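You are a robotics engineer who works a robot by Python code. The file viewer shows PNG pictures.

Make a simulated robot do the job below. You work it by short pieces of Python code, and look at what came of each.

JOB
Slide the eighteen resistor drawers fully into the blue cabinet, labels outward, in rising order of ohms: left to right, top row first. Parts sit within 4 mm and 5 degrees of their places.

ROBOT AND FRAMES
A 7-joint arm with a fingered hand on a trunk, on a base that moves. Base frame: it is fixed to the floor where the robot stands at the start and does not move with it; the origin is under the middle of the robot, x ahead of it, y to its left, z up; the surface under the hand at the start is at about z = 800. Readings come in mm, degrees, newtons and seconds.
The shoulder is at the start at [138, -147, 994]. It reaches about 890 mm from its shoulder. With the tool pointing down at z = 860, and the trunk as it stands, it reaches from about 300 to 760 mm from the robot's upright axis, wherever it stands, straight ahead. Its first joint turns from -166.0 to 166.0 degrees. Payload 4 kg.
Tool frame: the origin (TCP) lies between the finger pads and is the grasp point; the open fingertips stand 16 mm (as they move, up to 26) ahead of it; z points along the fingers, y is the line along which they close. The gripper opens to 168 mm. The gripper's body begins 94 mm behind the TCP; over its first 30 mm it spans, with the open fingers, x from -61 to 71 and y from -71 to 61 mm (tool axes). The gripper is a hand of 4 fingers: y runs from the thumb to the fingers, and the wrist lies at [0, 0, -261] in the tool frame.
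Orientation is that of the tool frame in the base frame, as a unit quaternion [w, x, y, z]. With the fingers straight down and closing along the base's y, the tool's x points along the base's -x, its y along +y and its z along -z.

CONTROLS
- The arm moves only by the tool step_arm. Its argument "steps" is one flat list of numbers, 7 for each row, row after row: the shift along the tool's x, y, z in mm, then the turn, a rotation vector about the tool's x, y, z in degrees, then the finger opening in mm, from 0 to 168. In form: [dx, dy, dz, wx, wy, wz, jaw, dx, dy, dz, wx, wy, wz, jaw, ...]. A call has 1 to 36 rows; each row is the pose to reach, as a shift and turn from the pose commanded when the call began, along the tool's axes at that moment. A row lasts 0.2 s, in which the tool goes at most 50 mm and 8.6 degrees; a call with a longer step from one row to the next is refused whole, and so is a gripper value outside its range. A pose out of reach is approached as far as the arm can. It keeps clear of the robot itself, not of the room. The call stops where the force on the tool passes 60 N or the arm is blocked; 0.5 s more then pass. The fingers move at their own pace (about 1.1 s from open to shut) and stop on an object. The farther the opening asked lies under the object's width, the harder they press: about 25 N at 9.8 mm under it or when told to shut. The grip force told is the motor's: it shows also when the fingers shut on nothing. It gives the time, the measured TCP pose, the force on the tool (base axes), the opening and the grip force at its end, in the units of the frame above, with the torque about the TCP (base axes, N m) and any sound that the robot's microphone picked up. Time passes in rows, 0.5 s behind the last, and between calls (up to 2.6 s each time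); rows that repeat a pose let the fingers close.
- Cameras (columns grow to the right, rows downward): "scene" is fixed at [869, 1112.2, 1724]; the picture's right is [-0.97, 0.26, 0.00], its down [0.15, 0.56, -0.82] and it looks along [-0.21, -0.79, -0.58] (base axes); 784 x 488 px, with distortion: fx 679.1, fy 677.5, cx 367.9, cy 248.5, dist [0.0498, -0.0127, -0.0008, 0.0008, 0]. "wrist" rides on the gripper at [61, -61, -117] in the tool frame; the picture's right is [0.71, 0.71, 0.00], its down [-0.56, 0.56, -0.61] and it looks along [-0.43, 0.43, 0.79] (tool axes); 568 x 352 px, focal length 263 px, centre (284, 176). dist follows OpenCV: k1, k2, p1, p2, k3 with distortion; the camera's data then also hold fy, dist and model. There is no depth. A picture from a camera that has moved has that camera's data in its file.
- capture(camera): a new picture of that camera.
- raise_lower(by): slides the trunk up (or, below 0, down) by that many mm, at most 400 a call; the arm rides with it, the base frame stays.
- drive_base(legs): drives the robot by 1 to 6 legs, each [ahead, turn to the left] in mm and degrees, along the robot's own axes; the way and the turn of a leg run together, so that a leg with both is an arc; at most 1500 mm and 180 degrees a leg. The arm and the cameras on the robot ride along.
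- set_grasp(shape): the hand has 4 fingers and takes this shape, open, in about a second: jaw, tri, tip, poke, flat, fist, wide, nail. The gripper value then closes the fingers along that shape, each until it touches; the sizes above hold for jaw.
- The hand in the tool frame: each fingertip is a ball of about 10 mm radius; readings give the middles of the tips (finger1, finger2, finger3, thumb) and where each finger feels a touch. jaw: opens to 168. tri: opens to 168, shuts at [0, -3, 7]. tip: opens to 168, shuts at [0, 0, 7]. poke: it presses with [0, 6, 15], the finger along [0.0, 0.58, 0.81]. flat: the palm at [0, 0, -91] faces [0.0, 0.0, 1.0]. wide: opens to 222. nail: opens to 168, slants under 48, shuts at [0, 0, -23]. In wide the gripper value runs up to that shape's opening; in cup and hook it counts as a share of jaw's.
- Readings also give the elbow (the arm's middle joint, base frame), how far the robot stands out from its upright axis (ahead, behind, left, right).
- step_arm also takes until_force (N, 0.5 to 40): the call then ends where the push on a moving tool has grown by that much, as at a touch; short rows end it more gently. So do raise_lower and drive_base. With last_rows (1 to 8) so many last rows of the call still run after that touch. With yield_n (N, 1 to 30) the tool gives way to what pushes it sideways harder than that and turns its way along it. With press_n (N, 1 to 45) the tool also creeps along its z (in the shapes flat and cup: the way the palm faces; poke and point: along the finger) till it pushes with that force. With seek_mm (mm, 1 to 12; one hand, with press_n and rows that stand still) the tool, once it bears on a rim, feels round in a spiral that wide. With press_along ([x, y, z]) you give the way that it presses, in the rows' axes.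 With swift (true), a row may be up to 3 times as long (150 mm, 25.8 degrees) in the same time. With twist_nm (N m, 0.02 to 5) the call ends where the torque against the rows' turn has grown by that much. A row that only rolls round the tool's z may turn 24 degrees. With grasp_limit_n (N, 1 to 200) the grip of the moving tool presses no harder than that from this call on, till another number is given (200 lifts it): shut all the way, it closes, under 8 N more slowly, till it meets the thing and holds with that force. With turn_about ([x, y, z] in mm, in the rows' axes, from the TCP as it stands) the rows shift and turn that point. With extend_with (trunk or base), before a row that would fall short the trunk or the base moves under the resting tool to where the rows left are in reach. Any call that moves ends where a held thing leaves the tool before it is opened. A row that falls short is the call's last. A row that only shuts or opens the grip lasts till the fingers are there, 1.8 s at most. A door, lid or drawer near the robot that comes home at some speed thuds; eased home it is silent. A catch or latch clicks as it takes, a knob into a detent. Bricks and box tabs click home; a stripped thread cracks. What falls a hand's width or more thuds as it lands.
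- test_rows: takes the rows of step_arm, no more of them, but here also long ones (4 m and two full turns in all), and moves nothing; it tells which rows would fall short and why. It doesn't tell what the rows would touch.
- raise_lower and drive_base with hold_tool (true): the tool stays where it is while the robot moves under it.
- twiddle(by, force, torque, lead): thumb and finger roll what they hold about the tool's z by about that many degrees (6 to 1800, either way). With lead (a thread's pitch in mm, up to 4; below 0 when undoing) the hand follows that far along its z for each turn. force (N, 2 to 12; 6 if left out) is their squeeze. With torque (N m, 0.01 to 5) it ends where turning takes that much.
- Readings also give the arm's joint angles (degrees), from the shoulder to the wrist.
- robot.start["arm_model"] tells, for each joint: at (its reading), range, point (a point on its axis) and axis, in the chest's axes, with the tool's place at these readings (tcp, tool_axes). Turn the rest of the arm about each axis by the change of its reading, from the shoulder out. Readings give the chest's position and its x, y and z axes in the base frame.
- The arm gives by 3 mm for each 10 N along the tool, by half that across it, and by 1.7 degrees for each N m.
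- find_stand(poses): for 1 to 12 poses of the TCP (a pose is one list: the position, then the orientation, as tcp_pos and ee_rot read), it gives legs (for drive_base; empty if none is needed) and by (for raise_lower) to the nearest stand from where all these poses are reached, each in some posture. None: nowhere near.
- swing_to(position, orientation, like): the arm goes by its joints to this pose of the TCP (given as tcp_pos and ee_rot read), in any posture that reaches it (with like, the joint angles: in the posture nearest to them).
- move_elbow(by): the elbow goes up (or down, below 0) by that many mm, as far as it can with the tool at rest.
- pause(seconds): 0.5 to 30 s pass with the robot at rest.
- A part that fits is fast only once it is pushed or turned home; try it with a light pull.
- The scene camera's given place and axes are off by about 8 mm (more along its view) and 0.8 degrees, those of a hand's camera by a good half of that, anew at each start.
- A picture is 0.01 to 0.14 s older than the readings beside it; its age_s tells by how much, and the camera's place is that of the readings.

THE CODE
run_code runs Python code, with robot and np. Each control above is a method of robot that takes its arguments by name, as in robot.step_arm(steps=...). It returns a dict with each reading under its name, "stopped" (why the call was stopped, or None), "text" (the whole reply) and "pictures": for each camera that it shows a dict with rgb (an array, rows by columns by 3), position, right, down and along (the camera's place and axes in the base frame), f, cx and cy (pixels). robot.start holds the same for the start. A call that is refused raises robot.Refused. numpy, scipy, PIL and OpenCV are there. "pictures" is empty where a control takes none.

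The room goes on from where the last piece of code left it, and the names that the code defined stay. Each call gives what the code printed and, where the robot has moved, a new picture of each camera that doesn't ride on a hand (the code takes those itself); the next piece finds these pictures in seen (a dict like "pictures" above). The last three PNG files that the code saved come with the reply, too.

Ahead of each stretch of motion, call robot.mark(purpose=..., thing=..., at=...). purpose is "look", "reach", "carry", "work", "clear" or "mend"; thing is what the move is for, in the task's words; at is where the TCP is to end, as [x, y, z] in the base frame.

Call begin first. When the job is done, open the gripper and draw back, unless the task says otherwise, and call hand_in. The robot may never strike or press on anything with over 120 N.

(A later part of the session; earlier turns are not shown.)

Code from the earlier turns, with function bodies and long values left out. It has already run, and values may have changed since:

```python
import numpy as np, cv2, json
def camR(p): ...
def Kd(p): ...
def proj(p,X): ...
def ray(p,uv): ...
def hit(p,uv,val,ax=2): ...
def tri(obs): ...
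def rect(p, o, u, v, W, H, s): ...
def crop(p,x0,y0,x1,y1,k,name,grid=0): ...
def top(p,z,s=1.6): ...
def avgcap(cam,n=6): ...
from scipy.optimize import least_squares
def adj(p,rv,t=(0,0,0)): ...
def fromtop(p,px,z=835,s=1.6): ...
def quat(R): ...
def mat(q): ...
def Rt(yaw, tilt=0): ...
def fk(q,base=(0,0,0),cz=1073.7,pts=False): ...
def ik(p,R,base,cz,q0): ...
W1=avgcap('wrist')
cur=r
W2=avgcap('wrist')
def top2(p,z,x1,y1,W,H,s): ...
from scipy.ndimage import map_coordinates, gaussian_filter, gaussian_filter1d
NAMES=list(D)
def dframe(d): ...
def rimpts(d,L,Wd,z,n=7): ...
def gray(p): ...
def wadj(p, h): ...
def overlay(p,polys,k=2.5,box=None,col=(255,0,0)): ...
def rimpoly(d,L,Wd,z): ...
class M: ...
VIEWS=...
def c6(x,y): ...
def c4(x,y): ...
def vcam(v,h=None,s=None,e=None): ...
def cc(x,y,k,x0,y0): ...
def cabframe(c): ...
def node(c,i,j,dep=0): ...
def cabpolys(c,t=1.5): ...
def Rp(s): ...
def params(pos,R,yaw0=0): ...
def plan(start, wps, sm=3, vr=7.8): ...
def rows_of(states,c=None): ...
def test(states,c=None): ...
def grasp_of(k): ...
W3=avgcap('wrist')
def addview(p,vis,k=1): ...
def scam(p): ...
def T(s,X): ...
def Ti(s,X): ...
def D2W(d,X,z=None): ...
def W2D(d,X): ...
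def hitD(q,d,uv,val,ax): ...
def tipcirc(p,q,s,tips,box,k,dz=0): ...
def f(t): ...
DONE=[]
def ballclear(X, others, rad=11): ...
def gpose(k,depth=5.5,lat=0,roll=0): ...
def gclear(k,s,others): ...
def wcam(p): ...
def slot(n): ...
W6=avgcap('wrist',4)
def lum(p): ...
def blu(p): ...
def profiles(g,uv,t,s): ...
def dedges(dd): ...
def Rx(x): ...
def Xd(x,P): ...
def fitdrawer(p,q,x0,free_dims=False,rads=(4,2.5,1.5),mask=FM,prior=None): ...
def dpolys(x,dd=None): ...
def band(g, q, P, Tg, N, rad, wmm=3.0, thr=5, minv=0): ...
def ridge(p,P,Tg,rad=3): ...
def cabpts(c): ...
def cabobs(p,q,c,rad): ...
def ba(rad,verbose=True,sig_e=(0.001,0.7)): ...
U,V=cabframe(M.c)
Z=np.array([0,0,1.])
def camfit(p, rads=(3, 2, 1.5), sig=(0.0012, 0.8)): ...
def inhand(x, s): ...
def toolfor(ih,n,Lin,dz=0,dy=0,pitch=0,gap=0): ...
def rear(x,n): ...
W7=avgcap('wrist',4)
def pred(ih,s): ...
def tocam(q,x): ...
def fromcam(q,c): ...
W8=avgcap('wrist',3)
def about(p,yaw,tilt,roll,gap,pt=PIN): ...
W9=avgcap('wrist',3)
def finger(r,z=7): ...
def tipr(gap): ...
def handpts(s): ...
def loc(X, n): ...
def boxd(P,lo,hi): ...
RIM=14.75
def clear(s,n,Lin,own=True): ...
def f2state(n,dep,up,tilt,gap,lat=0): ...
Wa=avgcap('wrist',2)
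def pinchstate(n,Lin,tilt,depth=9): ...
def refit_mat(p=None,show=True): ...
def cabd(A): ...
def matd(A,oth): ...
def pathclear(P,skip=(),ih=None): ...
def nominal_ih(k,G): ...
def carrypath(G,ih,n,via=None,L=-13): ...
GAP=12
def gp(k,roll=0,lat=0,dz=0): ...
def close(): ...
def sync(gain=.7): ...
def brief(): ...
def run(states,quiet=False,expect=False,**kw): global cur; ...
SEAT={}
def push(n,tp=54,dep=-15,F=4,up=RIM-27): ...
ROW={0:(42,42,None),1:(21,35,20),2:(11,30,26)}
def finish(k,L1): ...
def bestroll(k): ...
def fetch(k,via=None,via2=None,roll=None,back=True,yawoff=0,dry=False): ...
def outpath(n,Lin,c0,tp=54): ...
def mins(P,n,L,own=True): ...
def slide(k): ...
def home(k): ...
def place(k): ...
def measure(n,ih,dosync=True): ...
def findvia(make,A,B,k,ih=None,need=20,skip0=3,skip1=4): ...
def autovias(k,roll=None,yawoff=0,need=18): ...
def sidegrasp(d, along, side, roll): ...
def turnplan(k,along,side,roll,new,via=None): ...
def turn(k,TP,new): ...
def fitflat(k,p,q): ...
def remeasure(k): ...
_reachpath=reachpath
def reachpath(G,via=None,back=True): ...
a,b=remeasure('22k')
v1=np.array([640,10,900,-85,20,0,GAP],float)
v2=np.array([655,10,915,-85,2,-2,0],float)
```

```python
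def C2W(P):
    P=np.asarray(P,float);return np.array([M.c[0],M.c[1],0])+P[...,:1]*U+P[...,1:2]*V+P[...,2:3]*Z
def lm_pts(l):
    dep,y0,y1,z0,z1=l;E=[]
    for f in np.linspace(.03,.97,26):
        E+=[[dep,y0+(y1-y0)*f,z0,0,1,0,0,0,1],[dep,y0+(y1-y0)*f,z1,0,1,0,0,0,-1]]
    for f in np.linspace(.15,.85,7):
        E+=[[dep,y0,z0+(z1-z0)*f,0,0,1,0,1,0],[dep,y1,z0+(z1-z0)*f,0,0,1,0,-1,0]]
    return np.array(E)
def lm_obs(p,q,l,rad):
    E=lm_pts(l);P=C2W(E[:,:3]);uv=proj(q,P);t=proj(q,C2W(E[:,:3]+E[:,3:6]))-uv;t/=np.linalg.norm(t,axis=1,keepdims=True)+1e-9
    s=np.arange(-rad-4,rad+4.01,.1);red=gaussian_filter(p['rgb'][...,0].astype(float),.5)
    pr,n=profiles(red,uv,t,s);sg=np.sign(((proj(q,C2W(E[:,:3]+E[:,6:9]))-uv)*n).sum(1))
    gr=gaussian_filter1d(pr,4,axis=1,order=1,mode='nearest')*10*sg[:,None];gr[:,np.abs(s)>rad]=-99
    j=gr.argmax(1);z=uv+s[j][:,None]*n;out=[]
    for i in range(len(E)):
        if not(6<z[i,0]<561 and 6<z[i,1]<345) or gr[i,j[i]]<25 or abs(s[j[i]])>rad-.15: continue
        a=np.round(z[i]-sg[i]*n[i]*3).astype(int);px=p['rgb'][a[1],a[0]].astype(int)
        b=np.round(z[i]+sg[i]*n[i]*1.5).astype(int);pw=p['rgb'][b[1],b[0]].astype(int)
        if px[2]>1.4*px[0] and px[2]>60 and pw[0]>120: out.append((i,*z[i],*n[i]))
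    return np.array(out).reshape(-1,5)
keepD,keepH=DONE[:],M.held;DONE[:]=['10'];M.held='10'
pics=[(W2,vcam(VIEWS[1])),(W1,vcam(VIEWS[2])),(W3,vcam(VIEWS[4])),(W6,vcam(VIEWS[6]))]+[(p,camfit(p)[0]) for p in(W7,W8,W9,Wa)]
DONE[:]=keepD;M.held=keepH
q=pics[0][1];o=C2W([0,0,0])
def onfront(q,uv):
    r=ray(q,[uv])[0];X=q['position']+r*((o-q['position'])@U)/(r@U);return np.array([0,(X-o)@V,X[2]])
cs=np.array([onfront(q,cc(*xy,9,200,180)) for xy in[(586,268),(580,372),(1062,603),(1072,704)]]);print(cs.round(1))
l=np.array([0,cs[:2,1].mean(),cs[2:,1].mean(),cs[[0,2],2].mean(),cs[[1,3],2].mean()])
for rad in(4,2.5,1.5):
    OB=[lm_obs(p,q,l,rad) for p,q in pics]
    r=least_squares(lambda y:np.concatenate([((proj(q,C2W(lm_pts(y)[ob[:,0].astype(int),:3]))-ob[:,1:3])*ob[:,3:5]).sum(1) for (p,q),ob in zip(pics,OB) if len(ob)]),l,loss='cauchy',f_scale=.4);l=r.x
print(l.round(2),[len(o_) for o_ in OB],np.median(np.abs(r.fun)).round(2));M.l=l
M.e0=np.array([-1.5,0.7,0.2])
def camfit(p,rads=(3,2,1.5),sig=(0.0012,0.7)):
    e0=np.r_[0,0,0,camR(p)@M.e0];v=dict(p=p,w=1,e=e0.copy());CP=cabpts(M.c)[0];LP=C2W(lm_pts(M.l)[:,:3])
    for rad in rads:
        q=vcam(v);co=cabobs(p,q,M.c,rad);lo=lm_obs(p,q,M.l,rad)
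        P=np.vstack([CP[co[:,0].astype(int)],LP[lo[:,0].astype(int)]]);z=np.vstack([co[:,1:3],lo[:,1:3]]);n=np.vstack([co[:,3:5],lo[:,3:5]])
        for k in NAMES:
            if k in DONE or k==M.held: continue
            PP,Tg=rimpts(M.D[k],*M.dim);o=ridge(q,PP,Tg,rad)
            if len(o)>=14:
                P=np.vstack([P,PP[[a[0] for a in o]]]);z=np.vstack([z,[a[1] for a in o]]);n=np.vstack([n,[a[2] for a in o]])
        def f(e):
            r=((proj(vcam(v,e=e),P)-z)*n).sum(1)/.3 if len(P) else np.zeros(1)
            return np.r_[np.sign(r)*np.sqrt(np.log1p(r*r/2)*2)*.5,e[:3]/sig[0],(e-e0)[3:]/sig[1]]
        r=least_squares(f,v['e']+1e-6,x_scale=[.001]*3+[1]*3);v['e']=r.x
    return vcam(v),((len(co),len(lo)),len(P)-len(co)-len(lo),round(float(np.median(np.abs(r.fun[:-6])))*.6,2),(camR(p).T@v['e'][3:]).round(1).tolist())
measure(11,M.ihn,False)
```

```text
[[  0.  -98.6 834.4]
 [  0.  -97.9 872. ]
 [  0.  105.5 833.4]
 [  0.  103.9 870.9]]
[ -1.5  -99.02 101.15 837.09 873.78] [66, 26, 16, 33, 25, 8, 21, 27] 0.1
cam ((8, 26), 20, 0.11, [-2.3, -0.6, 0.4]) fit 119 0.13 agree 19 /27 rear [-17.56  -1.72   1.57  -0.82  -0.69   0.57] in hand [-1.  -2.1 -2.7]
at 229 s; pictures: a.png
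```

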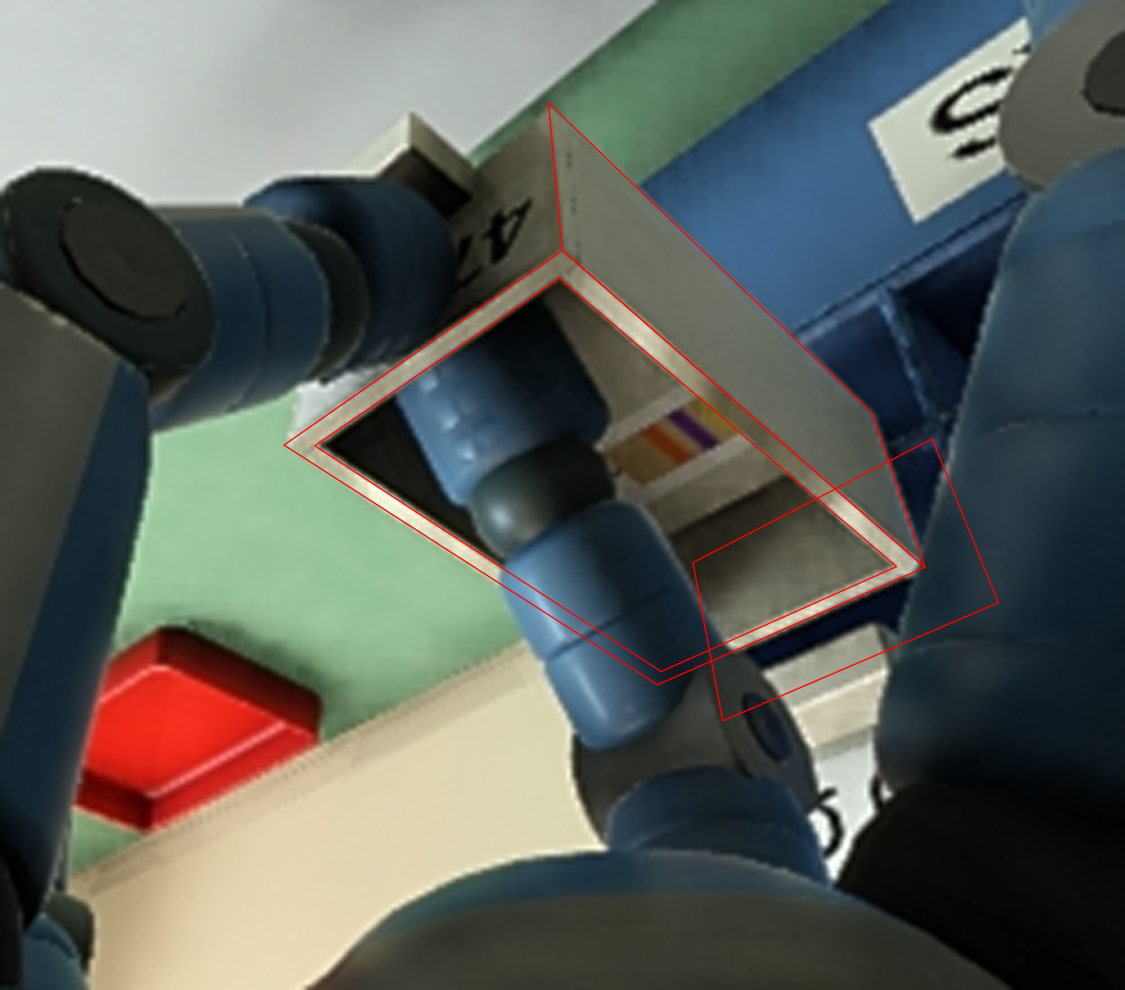

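```python
if place('47k'):
    crop(M.Wp,200,60,450,280,3,'c.png')
    keep=DONE[:]
    for n in range(12,18):
        DONE[:]=NAMES[:n]
        L0,L1,tl=ROW[2]
        P=[pinchstate(n,L0+(L1-L0)*f,3.7+(tl-3.7)*f,8) for f in np.linspace(0,1,5)]
        Po=outpath(n,L1,P[-1]);Pp=np.linspace(Po[-1],f2state(n,-19,RIM-27,54,GAP),8)
        print(n,[clear(s,n,0,False)['tabs'] for s in P],mins(Po,n,L1),mins(Pp,n,85,False),'cam z',T(Po[-1],[80,-80,-130]).round())
    DONE[:]=keep
    v1,v2=autovias('100k',need=15);fetch('100k',v1,v2,dry=True)
```

```text
t 231.4 n 8 err [ 2.   0.  -0.3 -0.  -0.   0.2] F [-0.3, -0.2, -0.6] gap 1.2 24.8 q [35, -47, 35, 79, 14, 64, 0] ['touch: [-, [-0.1, 1.5, 5.3], -, [-0.1, -0.7, 4.7]]']
t 232.5 n 3 err [ 0.6 -0.1  0.7 -0.1 -0.2 -0.3] F [0.2, 0.3, -0.5] gap 1.2 5.8 q [43, -59, 27, 95, 15, 40, 7] ['touch: [-, [0.6, 2.5, 4.0], -, [0.5, -1.9, 8.3]]']
way out {'cab': 5.1, 'tabs': 3.3, 'wall': 2.2, 'tab': 0.9, 'mat': 99.0}
t 235.0 n 10 err [ 1.2 -0.4 -0.5  0.1 -0.  -0.3] F [-0.7, 0.1, 0.0] gap 12.9 0.0 q [60, -88, 28, 130, 26, -26, 30] []
touch F [-3.7, 0.7, -0.7] ['touch: [-, [-0.1, 18.3, 13.0], -, -]', "stopped in row 13: the force on the tool changed by as much as was asked; the commanded pose now lies on the row's line, as far along as the tool got"]
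ball at [-21.7  -0.1 -15.5]
HOME 47k
12 [7.1, 6.9, 6.1, 6.2, 6.7] {'cab': 16.2, 'tabs': 3.2, 'wall': 0.9, 'tab': -1.2, 'mat': 37.3} {'cab': 8.5, 'tabs': 3.3, 'mat': 37.3} cam z [607. 478. 889.]
13 [7.1, 6.9, 6.1, 6.2, 6.7] {'cab': 16.2, 'tabs': 3.2, 'wall': 0.9, 'tab': -1.2, 'mat': 37.3} {'cab': 8.5, 'tabs': 3.3, 'mat': 37.3} cam z [603. 423. 889.]
14 [7.1, 6.9, 6.1, 6.2, 6.7] {'cab': 16.2, 'tabs': 3.2, 'wall': 0.9, 'tab': -1.2, 'mat': 6.0} {'cab': 8.5, 'tabs': 3.3, 'mat': 6.0} cam z [599. 367. 889.]
15 [7.1, 6.9, 6.1, 6.2, 6.7] {'cab': 16.2, 'tabs': 3.2, 'wall': 0.9, 'tab': -1.2, 'mat': 10.2} {'cab': 8.5, 'tabs': 3.3, 'mat': 10.2} cam z [596. 312. 889.]
16 [7.1, 6.9, 6.1, 6.2, 6.7] {'cab': 16.2, 'tabs': 3.2, 'wall': 0.9, 'tab': -1.2, 'mat': 37.3} {'cab': 8.5, 'tabs': 3.3, 'mat': 37.3} cam z [592. 257. 889.]
17 [7.1, 6.9, 6.1, 6.2, 6.7] {'cab': 16.2, 'tabs': 3.2, 'wall': 0.9, 'tab': -1.2, 'mat': 37.3} {'cab': 8.5, 'tabs': 3.3, 'mat': 37.3} cam z [589. 201. 889.]
None None
100k G [ 461.6 -169.2  840.5  -96.4    0.     0.    12. ] rows 21 22 clear [29. 14.] [-3. 38.] [33. 38. 17. 26.] every row is in reach | every row is in reach
[[ -3.  10.  29.  50.  58.  65.  72.  80.  90. 109. 134. 164. 198. 234. 262. 288. 306. 310. 310. 310. 310.]
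 [ 49.  51.  54.  58.  56.  58.  65.  72.  74.  69.  54.  42.  38.  45.  57.  62.  56.  43.  28.  18.  14.]]
[[310. 310. 309. 297. 273. 234. 195. 163. 143. 134. 127. 121. 116. 112. 108. 105.  89.  73.  58.  45.  36.  33.]
 [ 19.  33.  52.  64.  53.  38.  39.  41.  54.  47.  45.  47.  55.  59.  51.  52.  57.  76.  77.  78.  79.  79.]
 [425. 425. 424. 410. 379. 346. 314. 285. 252. 213. 178. 152. 133. 116.  99.  83.  68.  54.  41.  29.  20.  17.]
 [  2.  16.  34.  47.  51.  27.  26.  26.  30.  33.  32.  33.  34.  36.  38.  40.  42.  52.  77.  78.  78.  78.]]
at 238 s; pictures: scene, c.png
```

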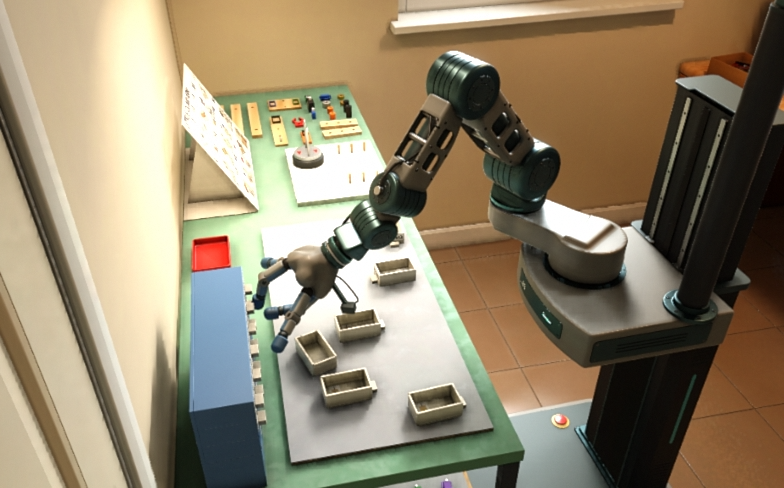

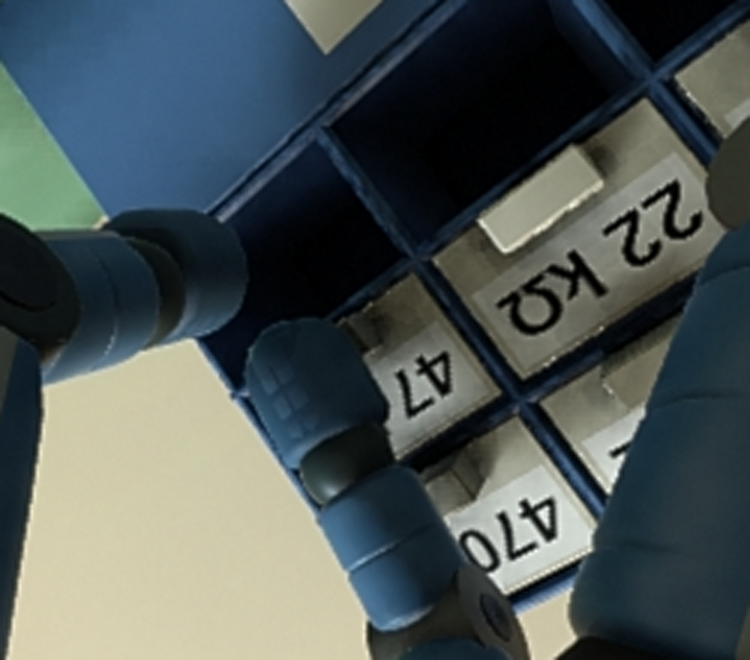

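```python
gp.__defaults__=(0,0,-1.0)
ROW[2]=(13,31,26)
fetch('100k');refit_mat()
```

```text
100k G [ 461.6 -169.2  839.5  -96.4    0.     0.    12. ] rows 21 22 clear [29. 13.] [-3. 37.] [33. 37. 17. 26.] every row is in reach | every row is in reach
t 242.9 n 21 err [ 0.7 -1.1  0.1  0.1 -0.   0.1] F [0.1, 1.0, -0.4] gap 11.6 0.2 q [82, -50, 24, 124, 0, 32, 62] []
t 248.6 n 23 err [0.4 1.3 0.1 0.  0.  0.3] F [0.1, -0.1, -0.2] gap 0.4 25.1 q [16, -53, 43, 72, 4, 61, 34] ['touch: [-, [0.3, 2.4, 6.3], -, [0.1, -1.3, 6.6]]']
cam ((9, 45), 36, 0.07, [-2.2, 0.9, 0.2]) fit 122 0.11 agree 19 /27 rear [-17.23   1.04   0.46  -0.07  -0.53   0.54] in hand [-0.  -2.2 -2.6]
shifts {'470k': None, '1M': None, '2M2': None, '4M7': None}
at 249 s; pictures: scene, b.png, a.png
```

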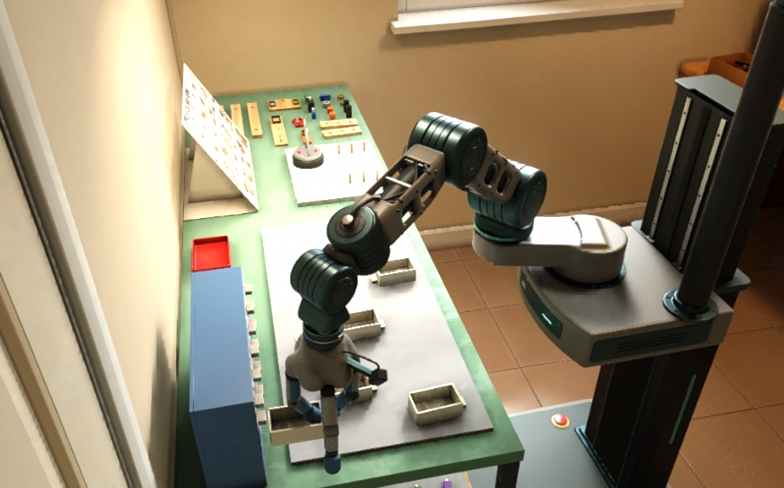

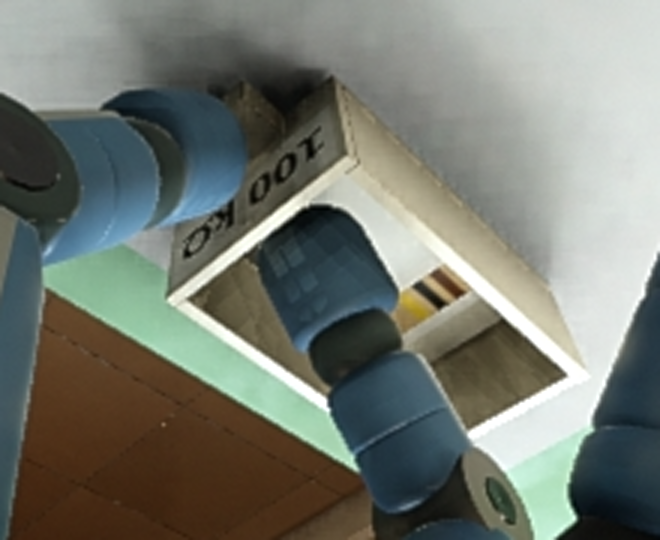

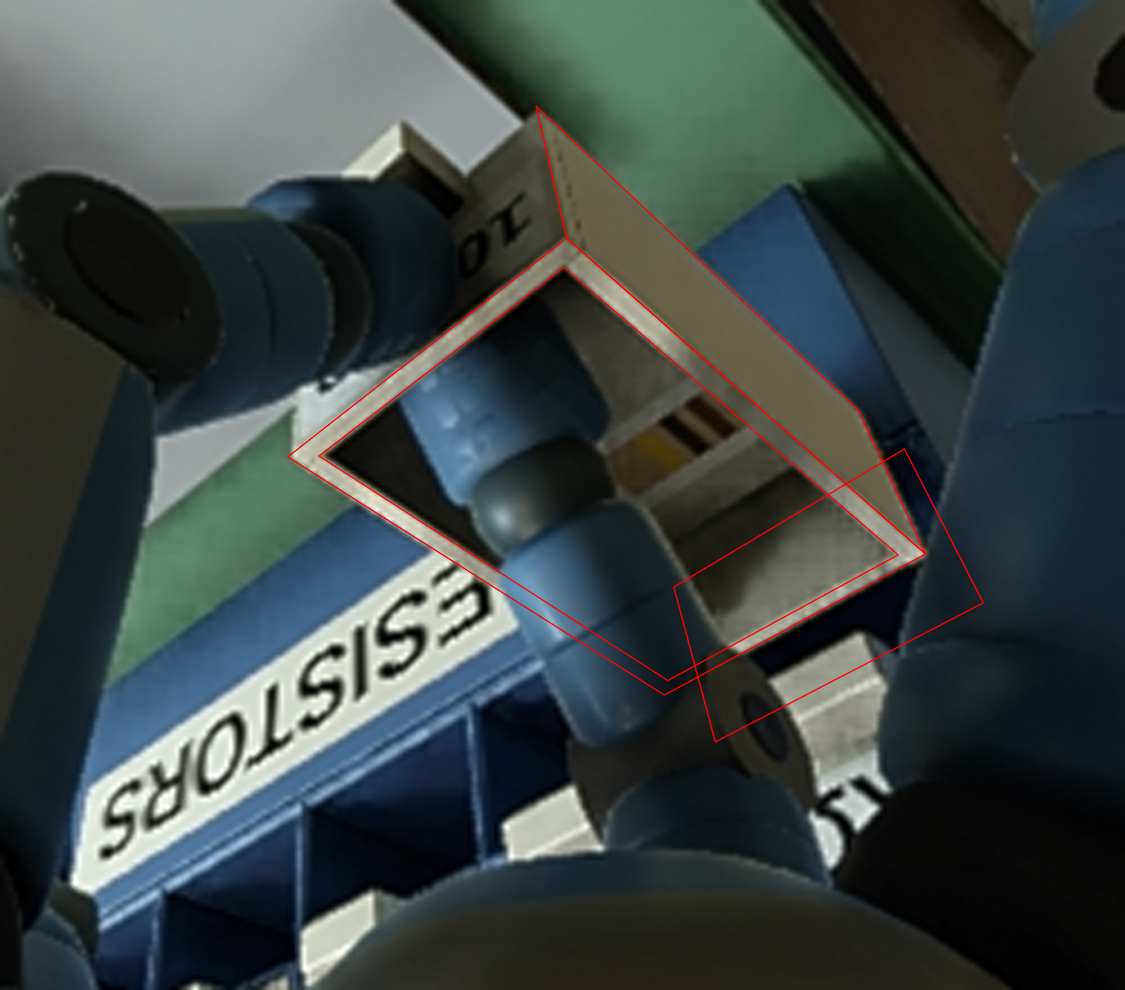

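```python
slide('100k')
crop(M.Wt,200,80,450,300,4,'a.png');crop(M.So,225,345,365,485,7,'b.png');crop(M.Wo,200,60,450,280,4,'c.png');
```

```text
t 250.5 n 7 err [ 0.4 -1.1 -0.3  0.1  0.2 -0.3] F [0.9, 0.6, -1.1] gap 0.4 25.0 q [12, -46, 48, 64, 6, 65, 30] ['touch: [-, [0.2, 1.7, 6.4], -, [0.3, -0.2, 6.6]]']
t 251.8 n 4 err [ 0.3 -2.4  0.1  0.1 -0.1 -0.1] F [0.9, -0.1, -1.8] gap 0.0 6.1 q [22, -67, 41, 82, 23, 36, 29] ['touch: [-, [-0.1, 3.0, 3.6], -, [0.0, -0.7, 8.6]]']
way out {'cab': 13.9, 'tabs': 0.9, 'wall': 1.7, 'tab': -0.9, 'mat': 37.5}
t 254.1 n 9 err [ 0.8 -0.3  0.   0.1  0.1 -0.1] F [0.1, 0.2, -0.1] gap 12.2 0.0 q [27, -92, 49, 104, 48, -1, 54] []
at 254 s; pictures: scene, a.png, b.png, c.png
```

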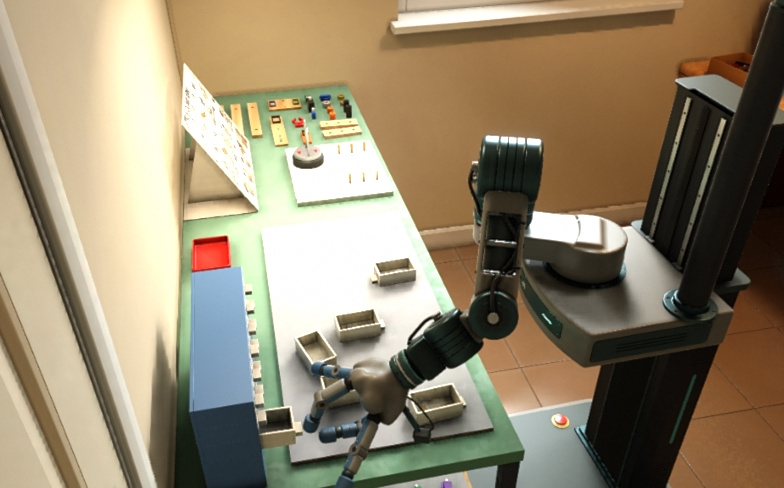

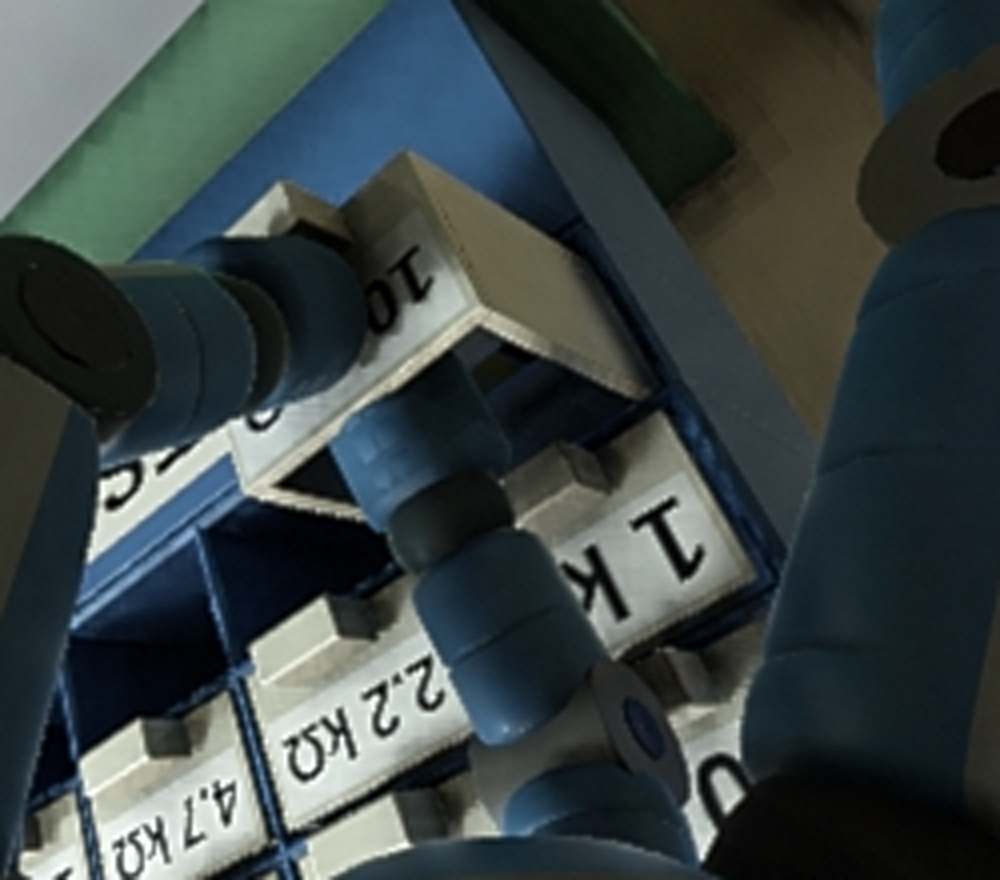

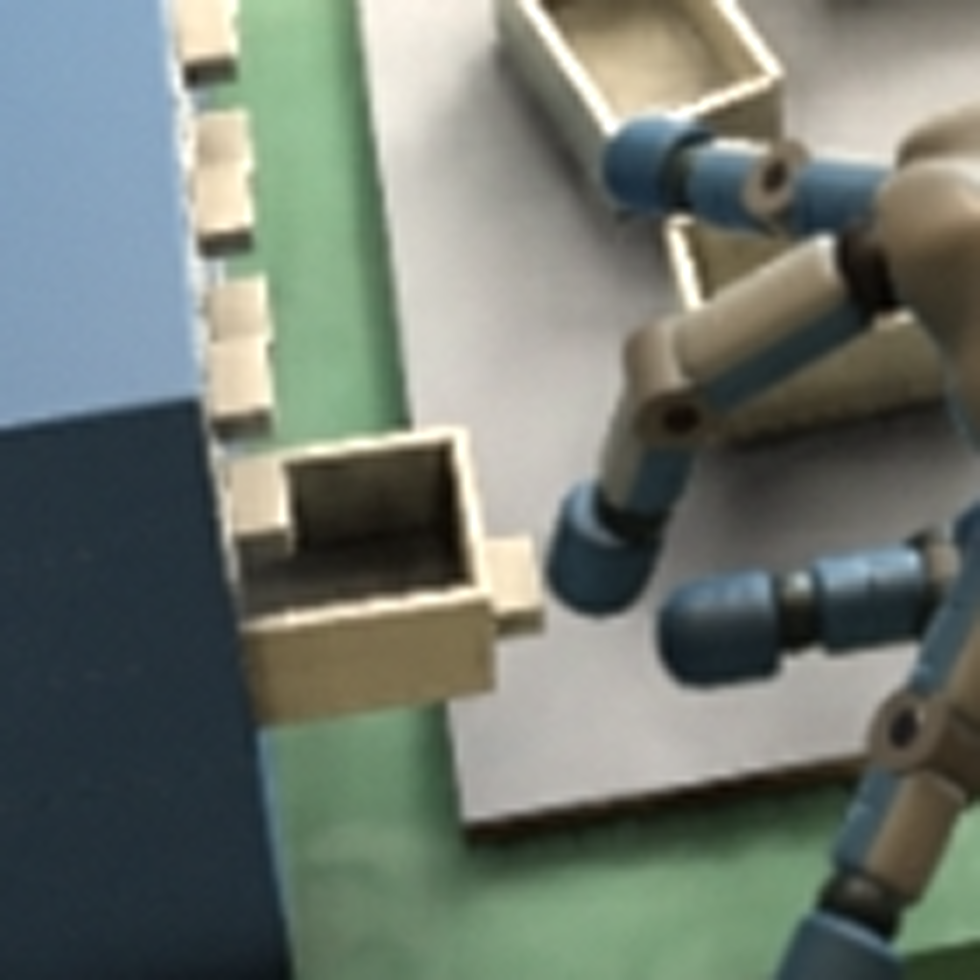

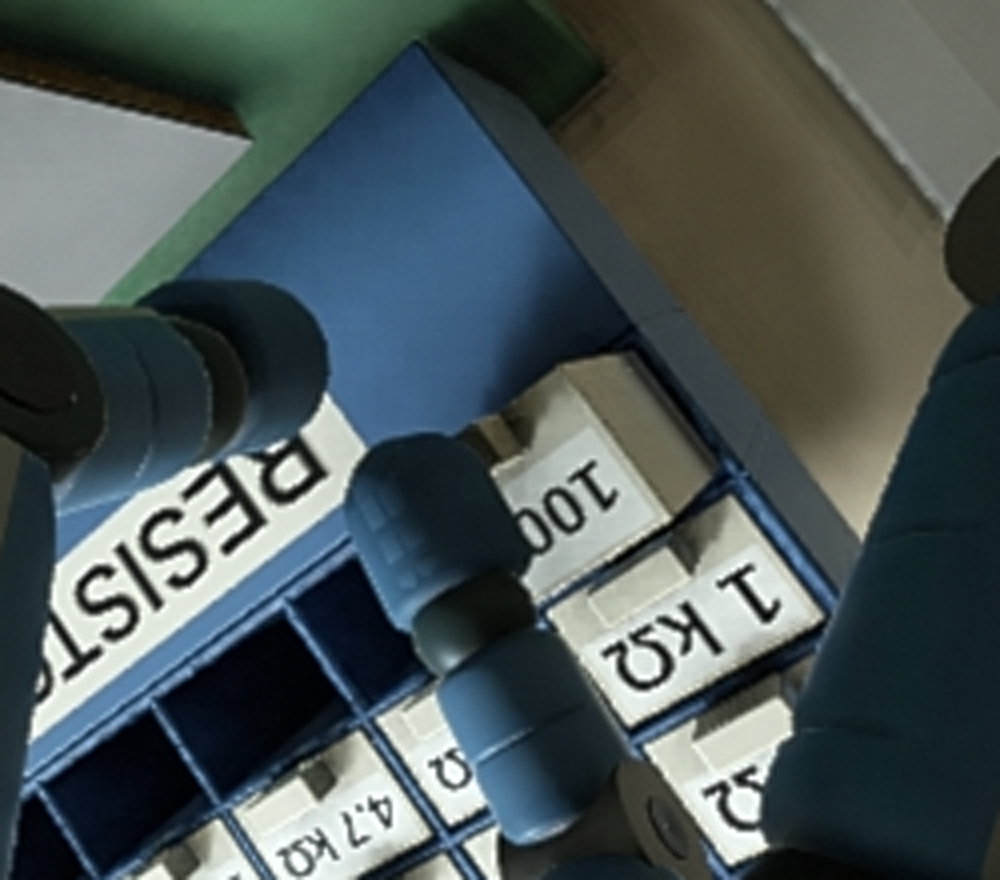

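```python
ROW[2]=(13,30,26)
if home('100k'):
    crop(M.Wp,200,60,450,280,3,'c.png')
    refit_mat()
    v1,v2=autovias('220k',need=15)
    fetch('220k',v1,v2);refit_mat()
```

```text
t 257.4 n 14 err [-1.4 -0.9  0.1  0.1  0.  -0. ] F [-3.5, 0.5, 0.6] gap 12.1 0.2 q [26, -82, 52, 93, 43, -1, 43] ['touch: [-, [0.1, 16.8, 11.6], -, -]']
ball at [-20.6  -0.9 -14.4]
NOT HOME 100k
at 257 s; pictures: scene
```

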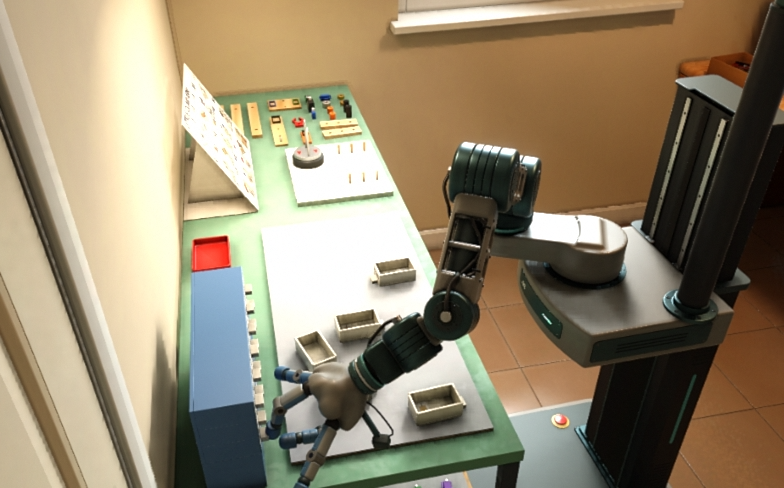

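```python
crop(M.Wp,200,60,450,280,4,'a.png');crop(avgcap('scene',3),230,350,310,470,8,'b.png');
print({NAMES[n]:round(float(b[0]),1) for n,b in SEAT.items()})
```

```text
{'22': -20.9, '47': -20.8, '100': -20.3, '220': -21.3, '470': -22.0, '1k': -21.4, '2k2': -21.6, '4k7': -20.8, '10k': -20.7, '22k': -21.1, '47k': -21.7, '100k': -20.6}
at 257 s; pictures: a.png, b.png
```

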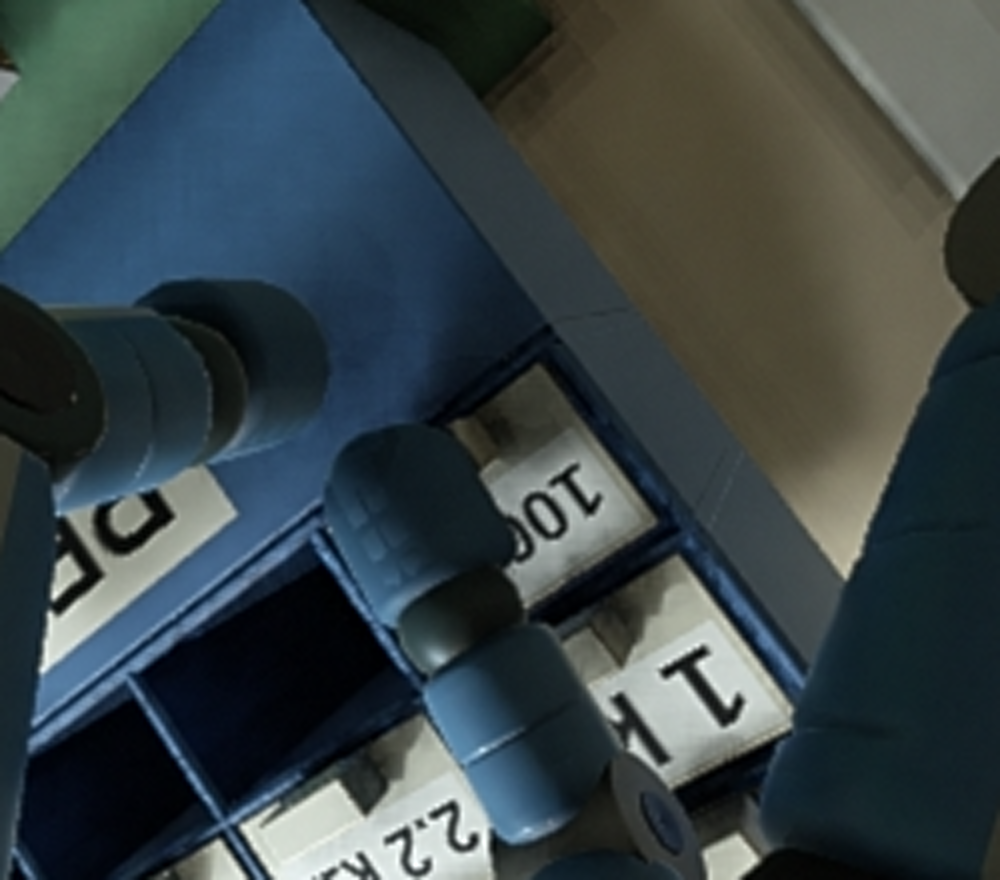

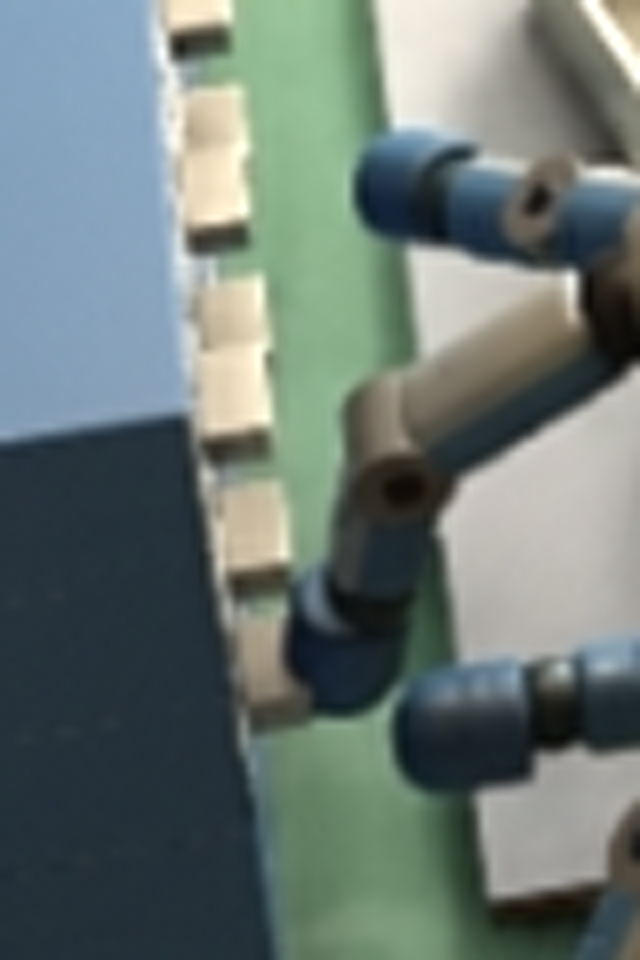

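```python
DONE.append('100k')
def home(k):
    n=NAMES.index(k);ok=push(n)
    ok=ok or (SEAT[n][0]>-22.5 and np.dot(cur['ft_force'],U)<-2.3)
    if ok: DONE.append(k)
    M.Wp=robot.capture(camera='wrist')['pictures']['wrist']
    print('HOME' if ok else 'NOT HOME',k);return ok
refit_mat()
v1,v2=autovias('220k',need=15)
fetch('220k',v1,v2);refit_mat()
```

```text
shifts {'2M2': None, '4M7': None}
None None
220k G [503.3 344.9 839.5   0.8   0.    0.   12. ] rows 14 12 clear [40. 13.] [-5. 42.] [33. 51. 17. 35.] every row is in reach | every row is in reach
t 260.7 n 14 err [-0.5 -0.8 -0.9  0.   0.   0.2] F [0.1, 0.0, -0.7] gap 11.5 0.2 q [37, -94, 26, 120, 0, 34, 53] []
t 264.3 n 13 err [ 0.4 -0.9 -0.3 -0.1  0.  -0. ] F [0.2, -0.1, -0.4] gap 0.8 24.9 q [24, -57, 40, 78, 4, 59, 31] ['touch: [-, [0.1, 2.4, 6.4], -, [0.3, -0.8, 5.0]]']
cam ((11, 38), 41, 0.09, [-1.6, -0.2, 1.1]) fit 109 0.1 agree 19 /27 rear [-17.55   0.16   1.1   -0.34  -0.17   0.24] in hand [ 0.9 -2.3 -4. ]
shifts {'470k': None, '1M': None, '2M2': None}
at 264 s; pictures: scene, b.png, a.png
```

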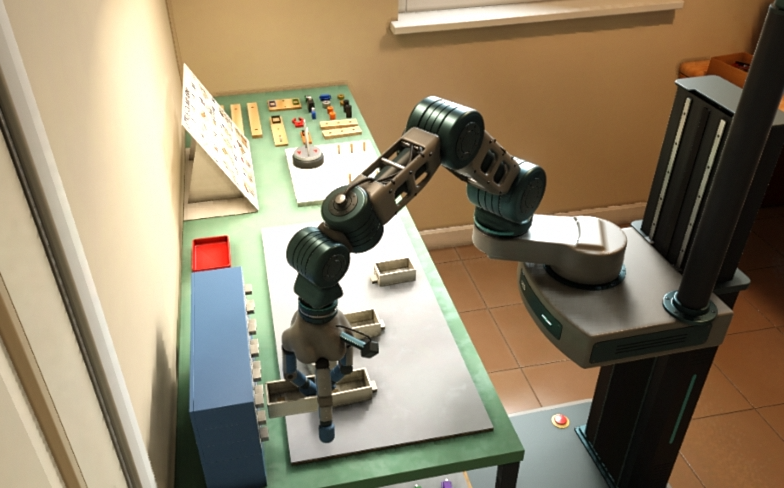

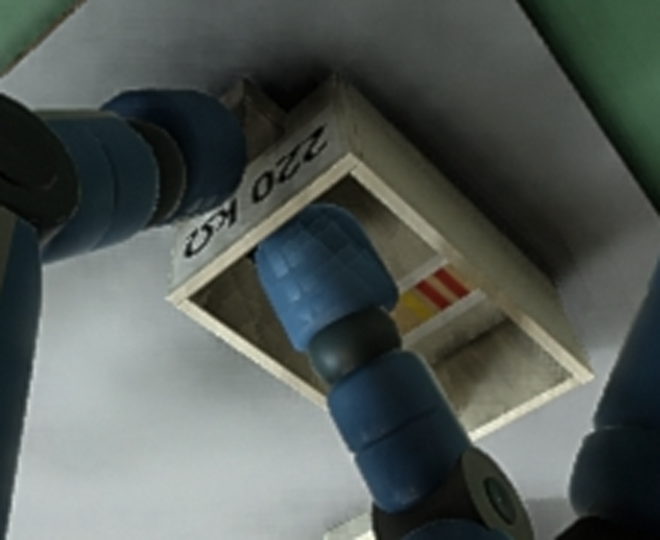

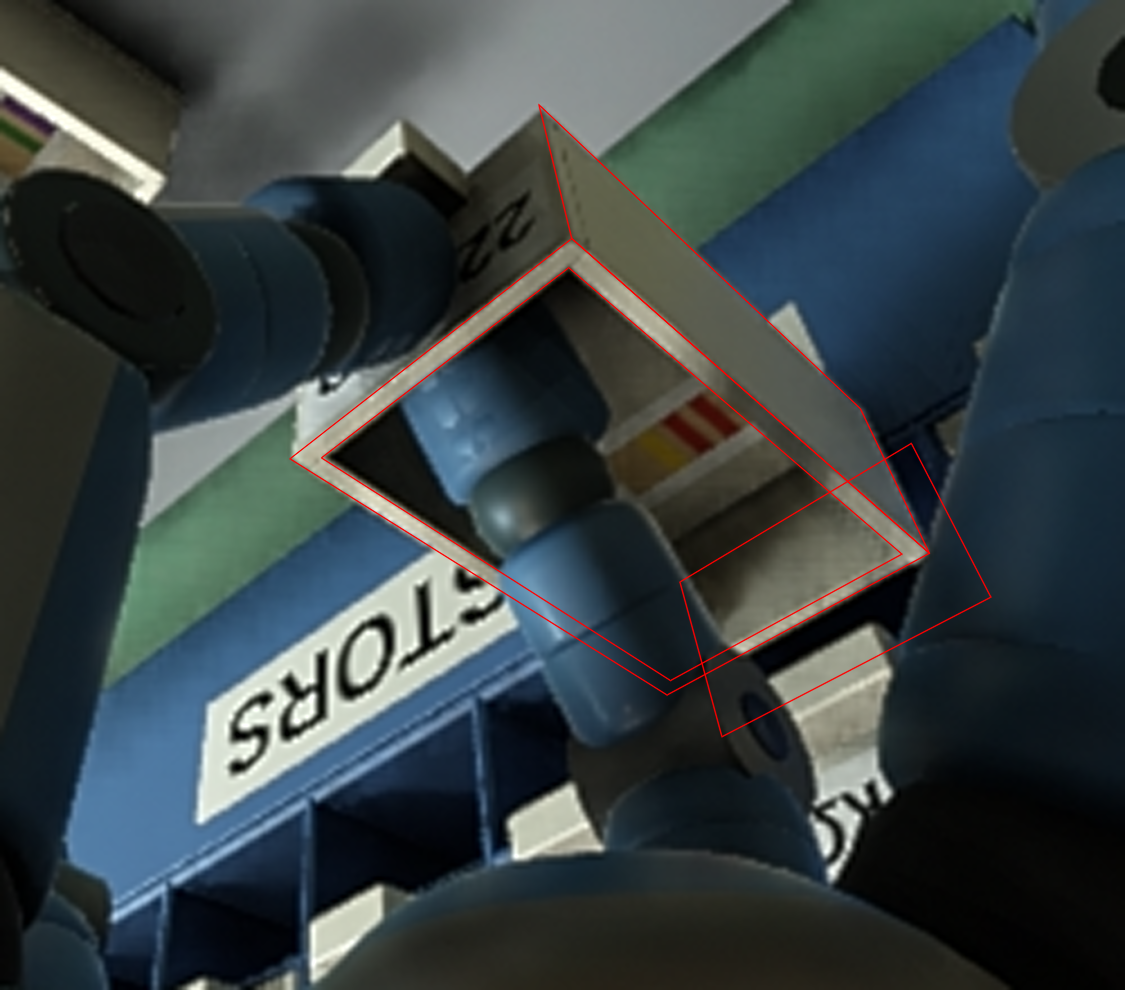

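```python
if place('220k'):
    crop(M.Wp,200,60,450,280,3,'c.png')
    refit_mat()
    new=np.array([548,268,45.]);TP=turnplan('470k',48,1,5,new)
```

```text
t 266.2 n 7 err [ 1.1 -1.1 -0.1 -0.   0.3  0.3] F [-0.1, -0.1, 0.4] gap 0.7 25.0 q [21, -51, 44, 70, 4, 62, 27] ['touch: [-, [-0.2, 2.4, 5.1], -, [0.8, -1.0, 6.8]]']
t 267.5 n 4 err [ 2.4 -0.4  0.2  0.3 -0.2 -0.2] F [0.0, -0.8, -0.7] gap 0.4 6.2 q [31, -72, 38, 87, 20, 33, 27] ['touch: [-, [0.7, 4.2, 3.5], -, [0.5, -2.3, 8.8]]']
way out {'cab': 13.8, 'tabs': 0.8, 'wall': 0.6, 'tab': -2.3, 'mat': 37.3}
t 269.8 n 9 err [ 0.9 -0.9 -1.8  0.  -0.1  0. ] F [0.0, -0.3, 0.3] gap 12.0 0.0 q [37, -98, 46, 109, 46, -6, 54] []
touch F [-3.8, 0.5, -0.7] ['touch: [-, [-0.5, 17.5, 13.7], -, -]', "stopped in row 14: the force on the tool changed by as much as was asked; the commanded pose now lies on the row's line, as far along as the tool got"]
ball at [-21.9  -0.4 -14. ]
HOME 220k
shifts {'470k': None, '1M': None, '2M2': None, '4M7': None}
G [695.  158.6 840.5  12.9   0.    5.   12. ] G2 [535.  288.2 840.5 -45.    0.    5.    0. ]
[[-1. 11. 24. 35. 40. 45. 50. 56. 63. 67. 68. 68. 68. 68.]
 [42. 39. 30. 25. 26. 24. 29. 45. 53. 37. 26. 19. 14. 12.]]
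[[ 71.  71.  72.  82. 102. 125. 148. 172. 186. 194. 201. 205. 205. 205. 205. 205.]
 [ 17.  24.  35.  45.  44.  39.  37.  39.  53.  59.  56.  49.  37.  26.  17.  14.]
 [ 81.  81.  83.  95. 120. 145. 163. 181. 201. 221. 239. 248. 248. 248. 248. 248.]
 [  5.  19.  33.  30.  18.  16.  15.  15.  14.  24.  39.  35.  23.  12.   3.  -0.]]
splayed at pick [np.float64(14.3), np.float64(23.1), np.float64(10.8), np.float64(14.0)] at set-down [np.float64(44.7), np.float64(23.1), np.float64(23.5), np.float64(11.6)]
every row is in reach
at 273 s; pictures: scene, c.png
```

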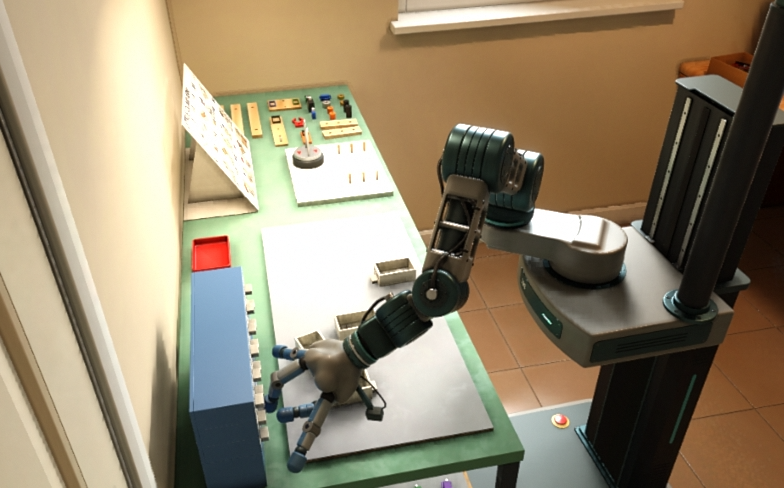

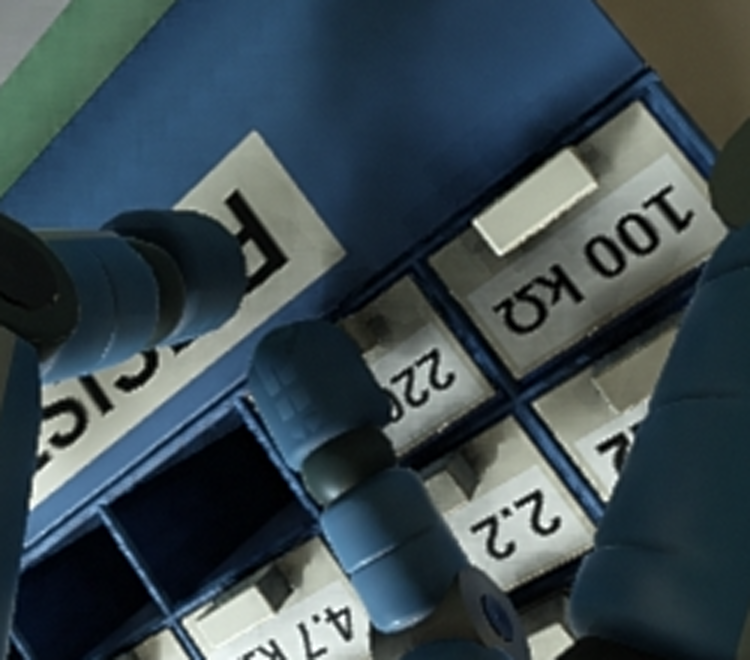

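```python
M.D['470k']=M.D['470k']+[-0.6,1.8,0]
TP=turnplan('470k',48,1,5,new)
turn('470k',TP,new)
a,b=remeasure('470k')
```

```text
G [694.4 160.4 840.5  12.9   0.    5.   12. ] G2 [535.  288.2 840.5 -45.    0.    5.    0. ]
[[-1. 11. 24. 35. 40. 45. 51. 57. 63. 68. 69. 69. 69. 69.]
 [42. 39. 30. 25. 26. 24. 29. 44. 54. 38. 27. 20. 16. 13.]]
[[ 72.  72.  73.  83. 103. 125. 149. 173. 186. 194. 201. 205. 205. 205. 205. 205.]
 [ 18.  25.  36.  46.  44.  39.  37.  39.  53.  59.  56.  49.  37.  26.  17.  14.]
 [ 82.  82.  83.  96. 120. 145. 163. 181. 201. 221. 239. 248. 248. 248. 248. 248.]
 [  5.  19.  31.  29.  18.  16.  15.  15.  14.  24.  39.  35.  23.  12.   3.  -0.]]
splayed at pick [np.float64(13.7), np.float64(23.1), np.float64(9.4), np.float64(14.0)] at set-down [np.float64(44.7), np.float64(23.1), np.float64(23.5), np.float64(11.6)]
every row is in reach
t 276.8 n 14 err [ 1.8  0.2 -1.7 -0.3 -0.  -0.2] F [-0.3, 0.6, -0.1] gap 12.1 0.0 q [45, -57, 39, 97, -7, 44, 2] []
t 281.1 n 17 err [ 3.  -0.5 -0.6  0.3  0.1  0. ] F [-0.3, 0.1, 0.1] gap 0.8 25.1 q [41, -87, 22, 128, 0, 25, 88] ['touch: [-, [-0.2, 0.4, 6.1], -, [-0.2, -1.7, 4.7]]']
(array([548.66384226, 265.65914949,  46.12335882]), 20) (array([550.58447621, 265.86504334,  45.62761444]), 23)
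at 281 s; pictures: scene, a.png, b.png
```

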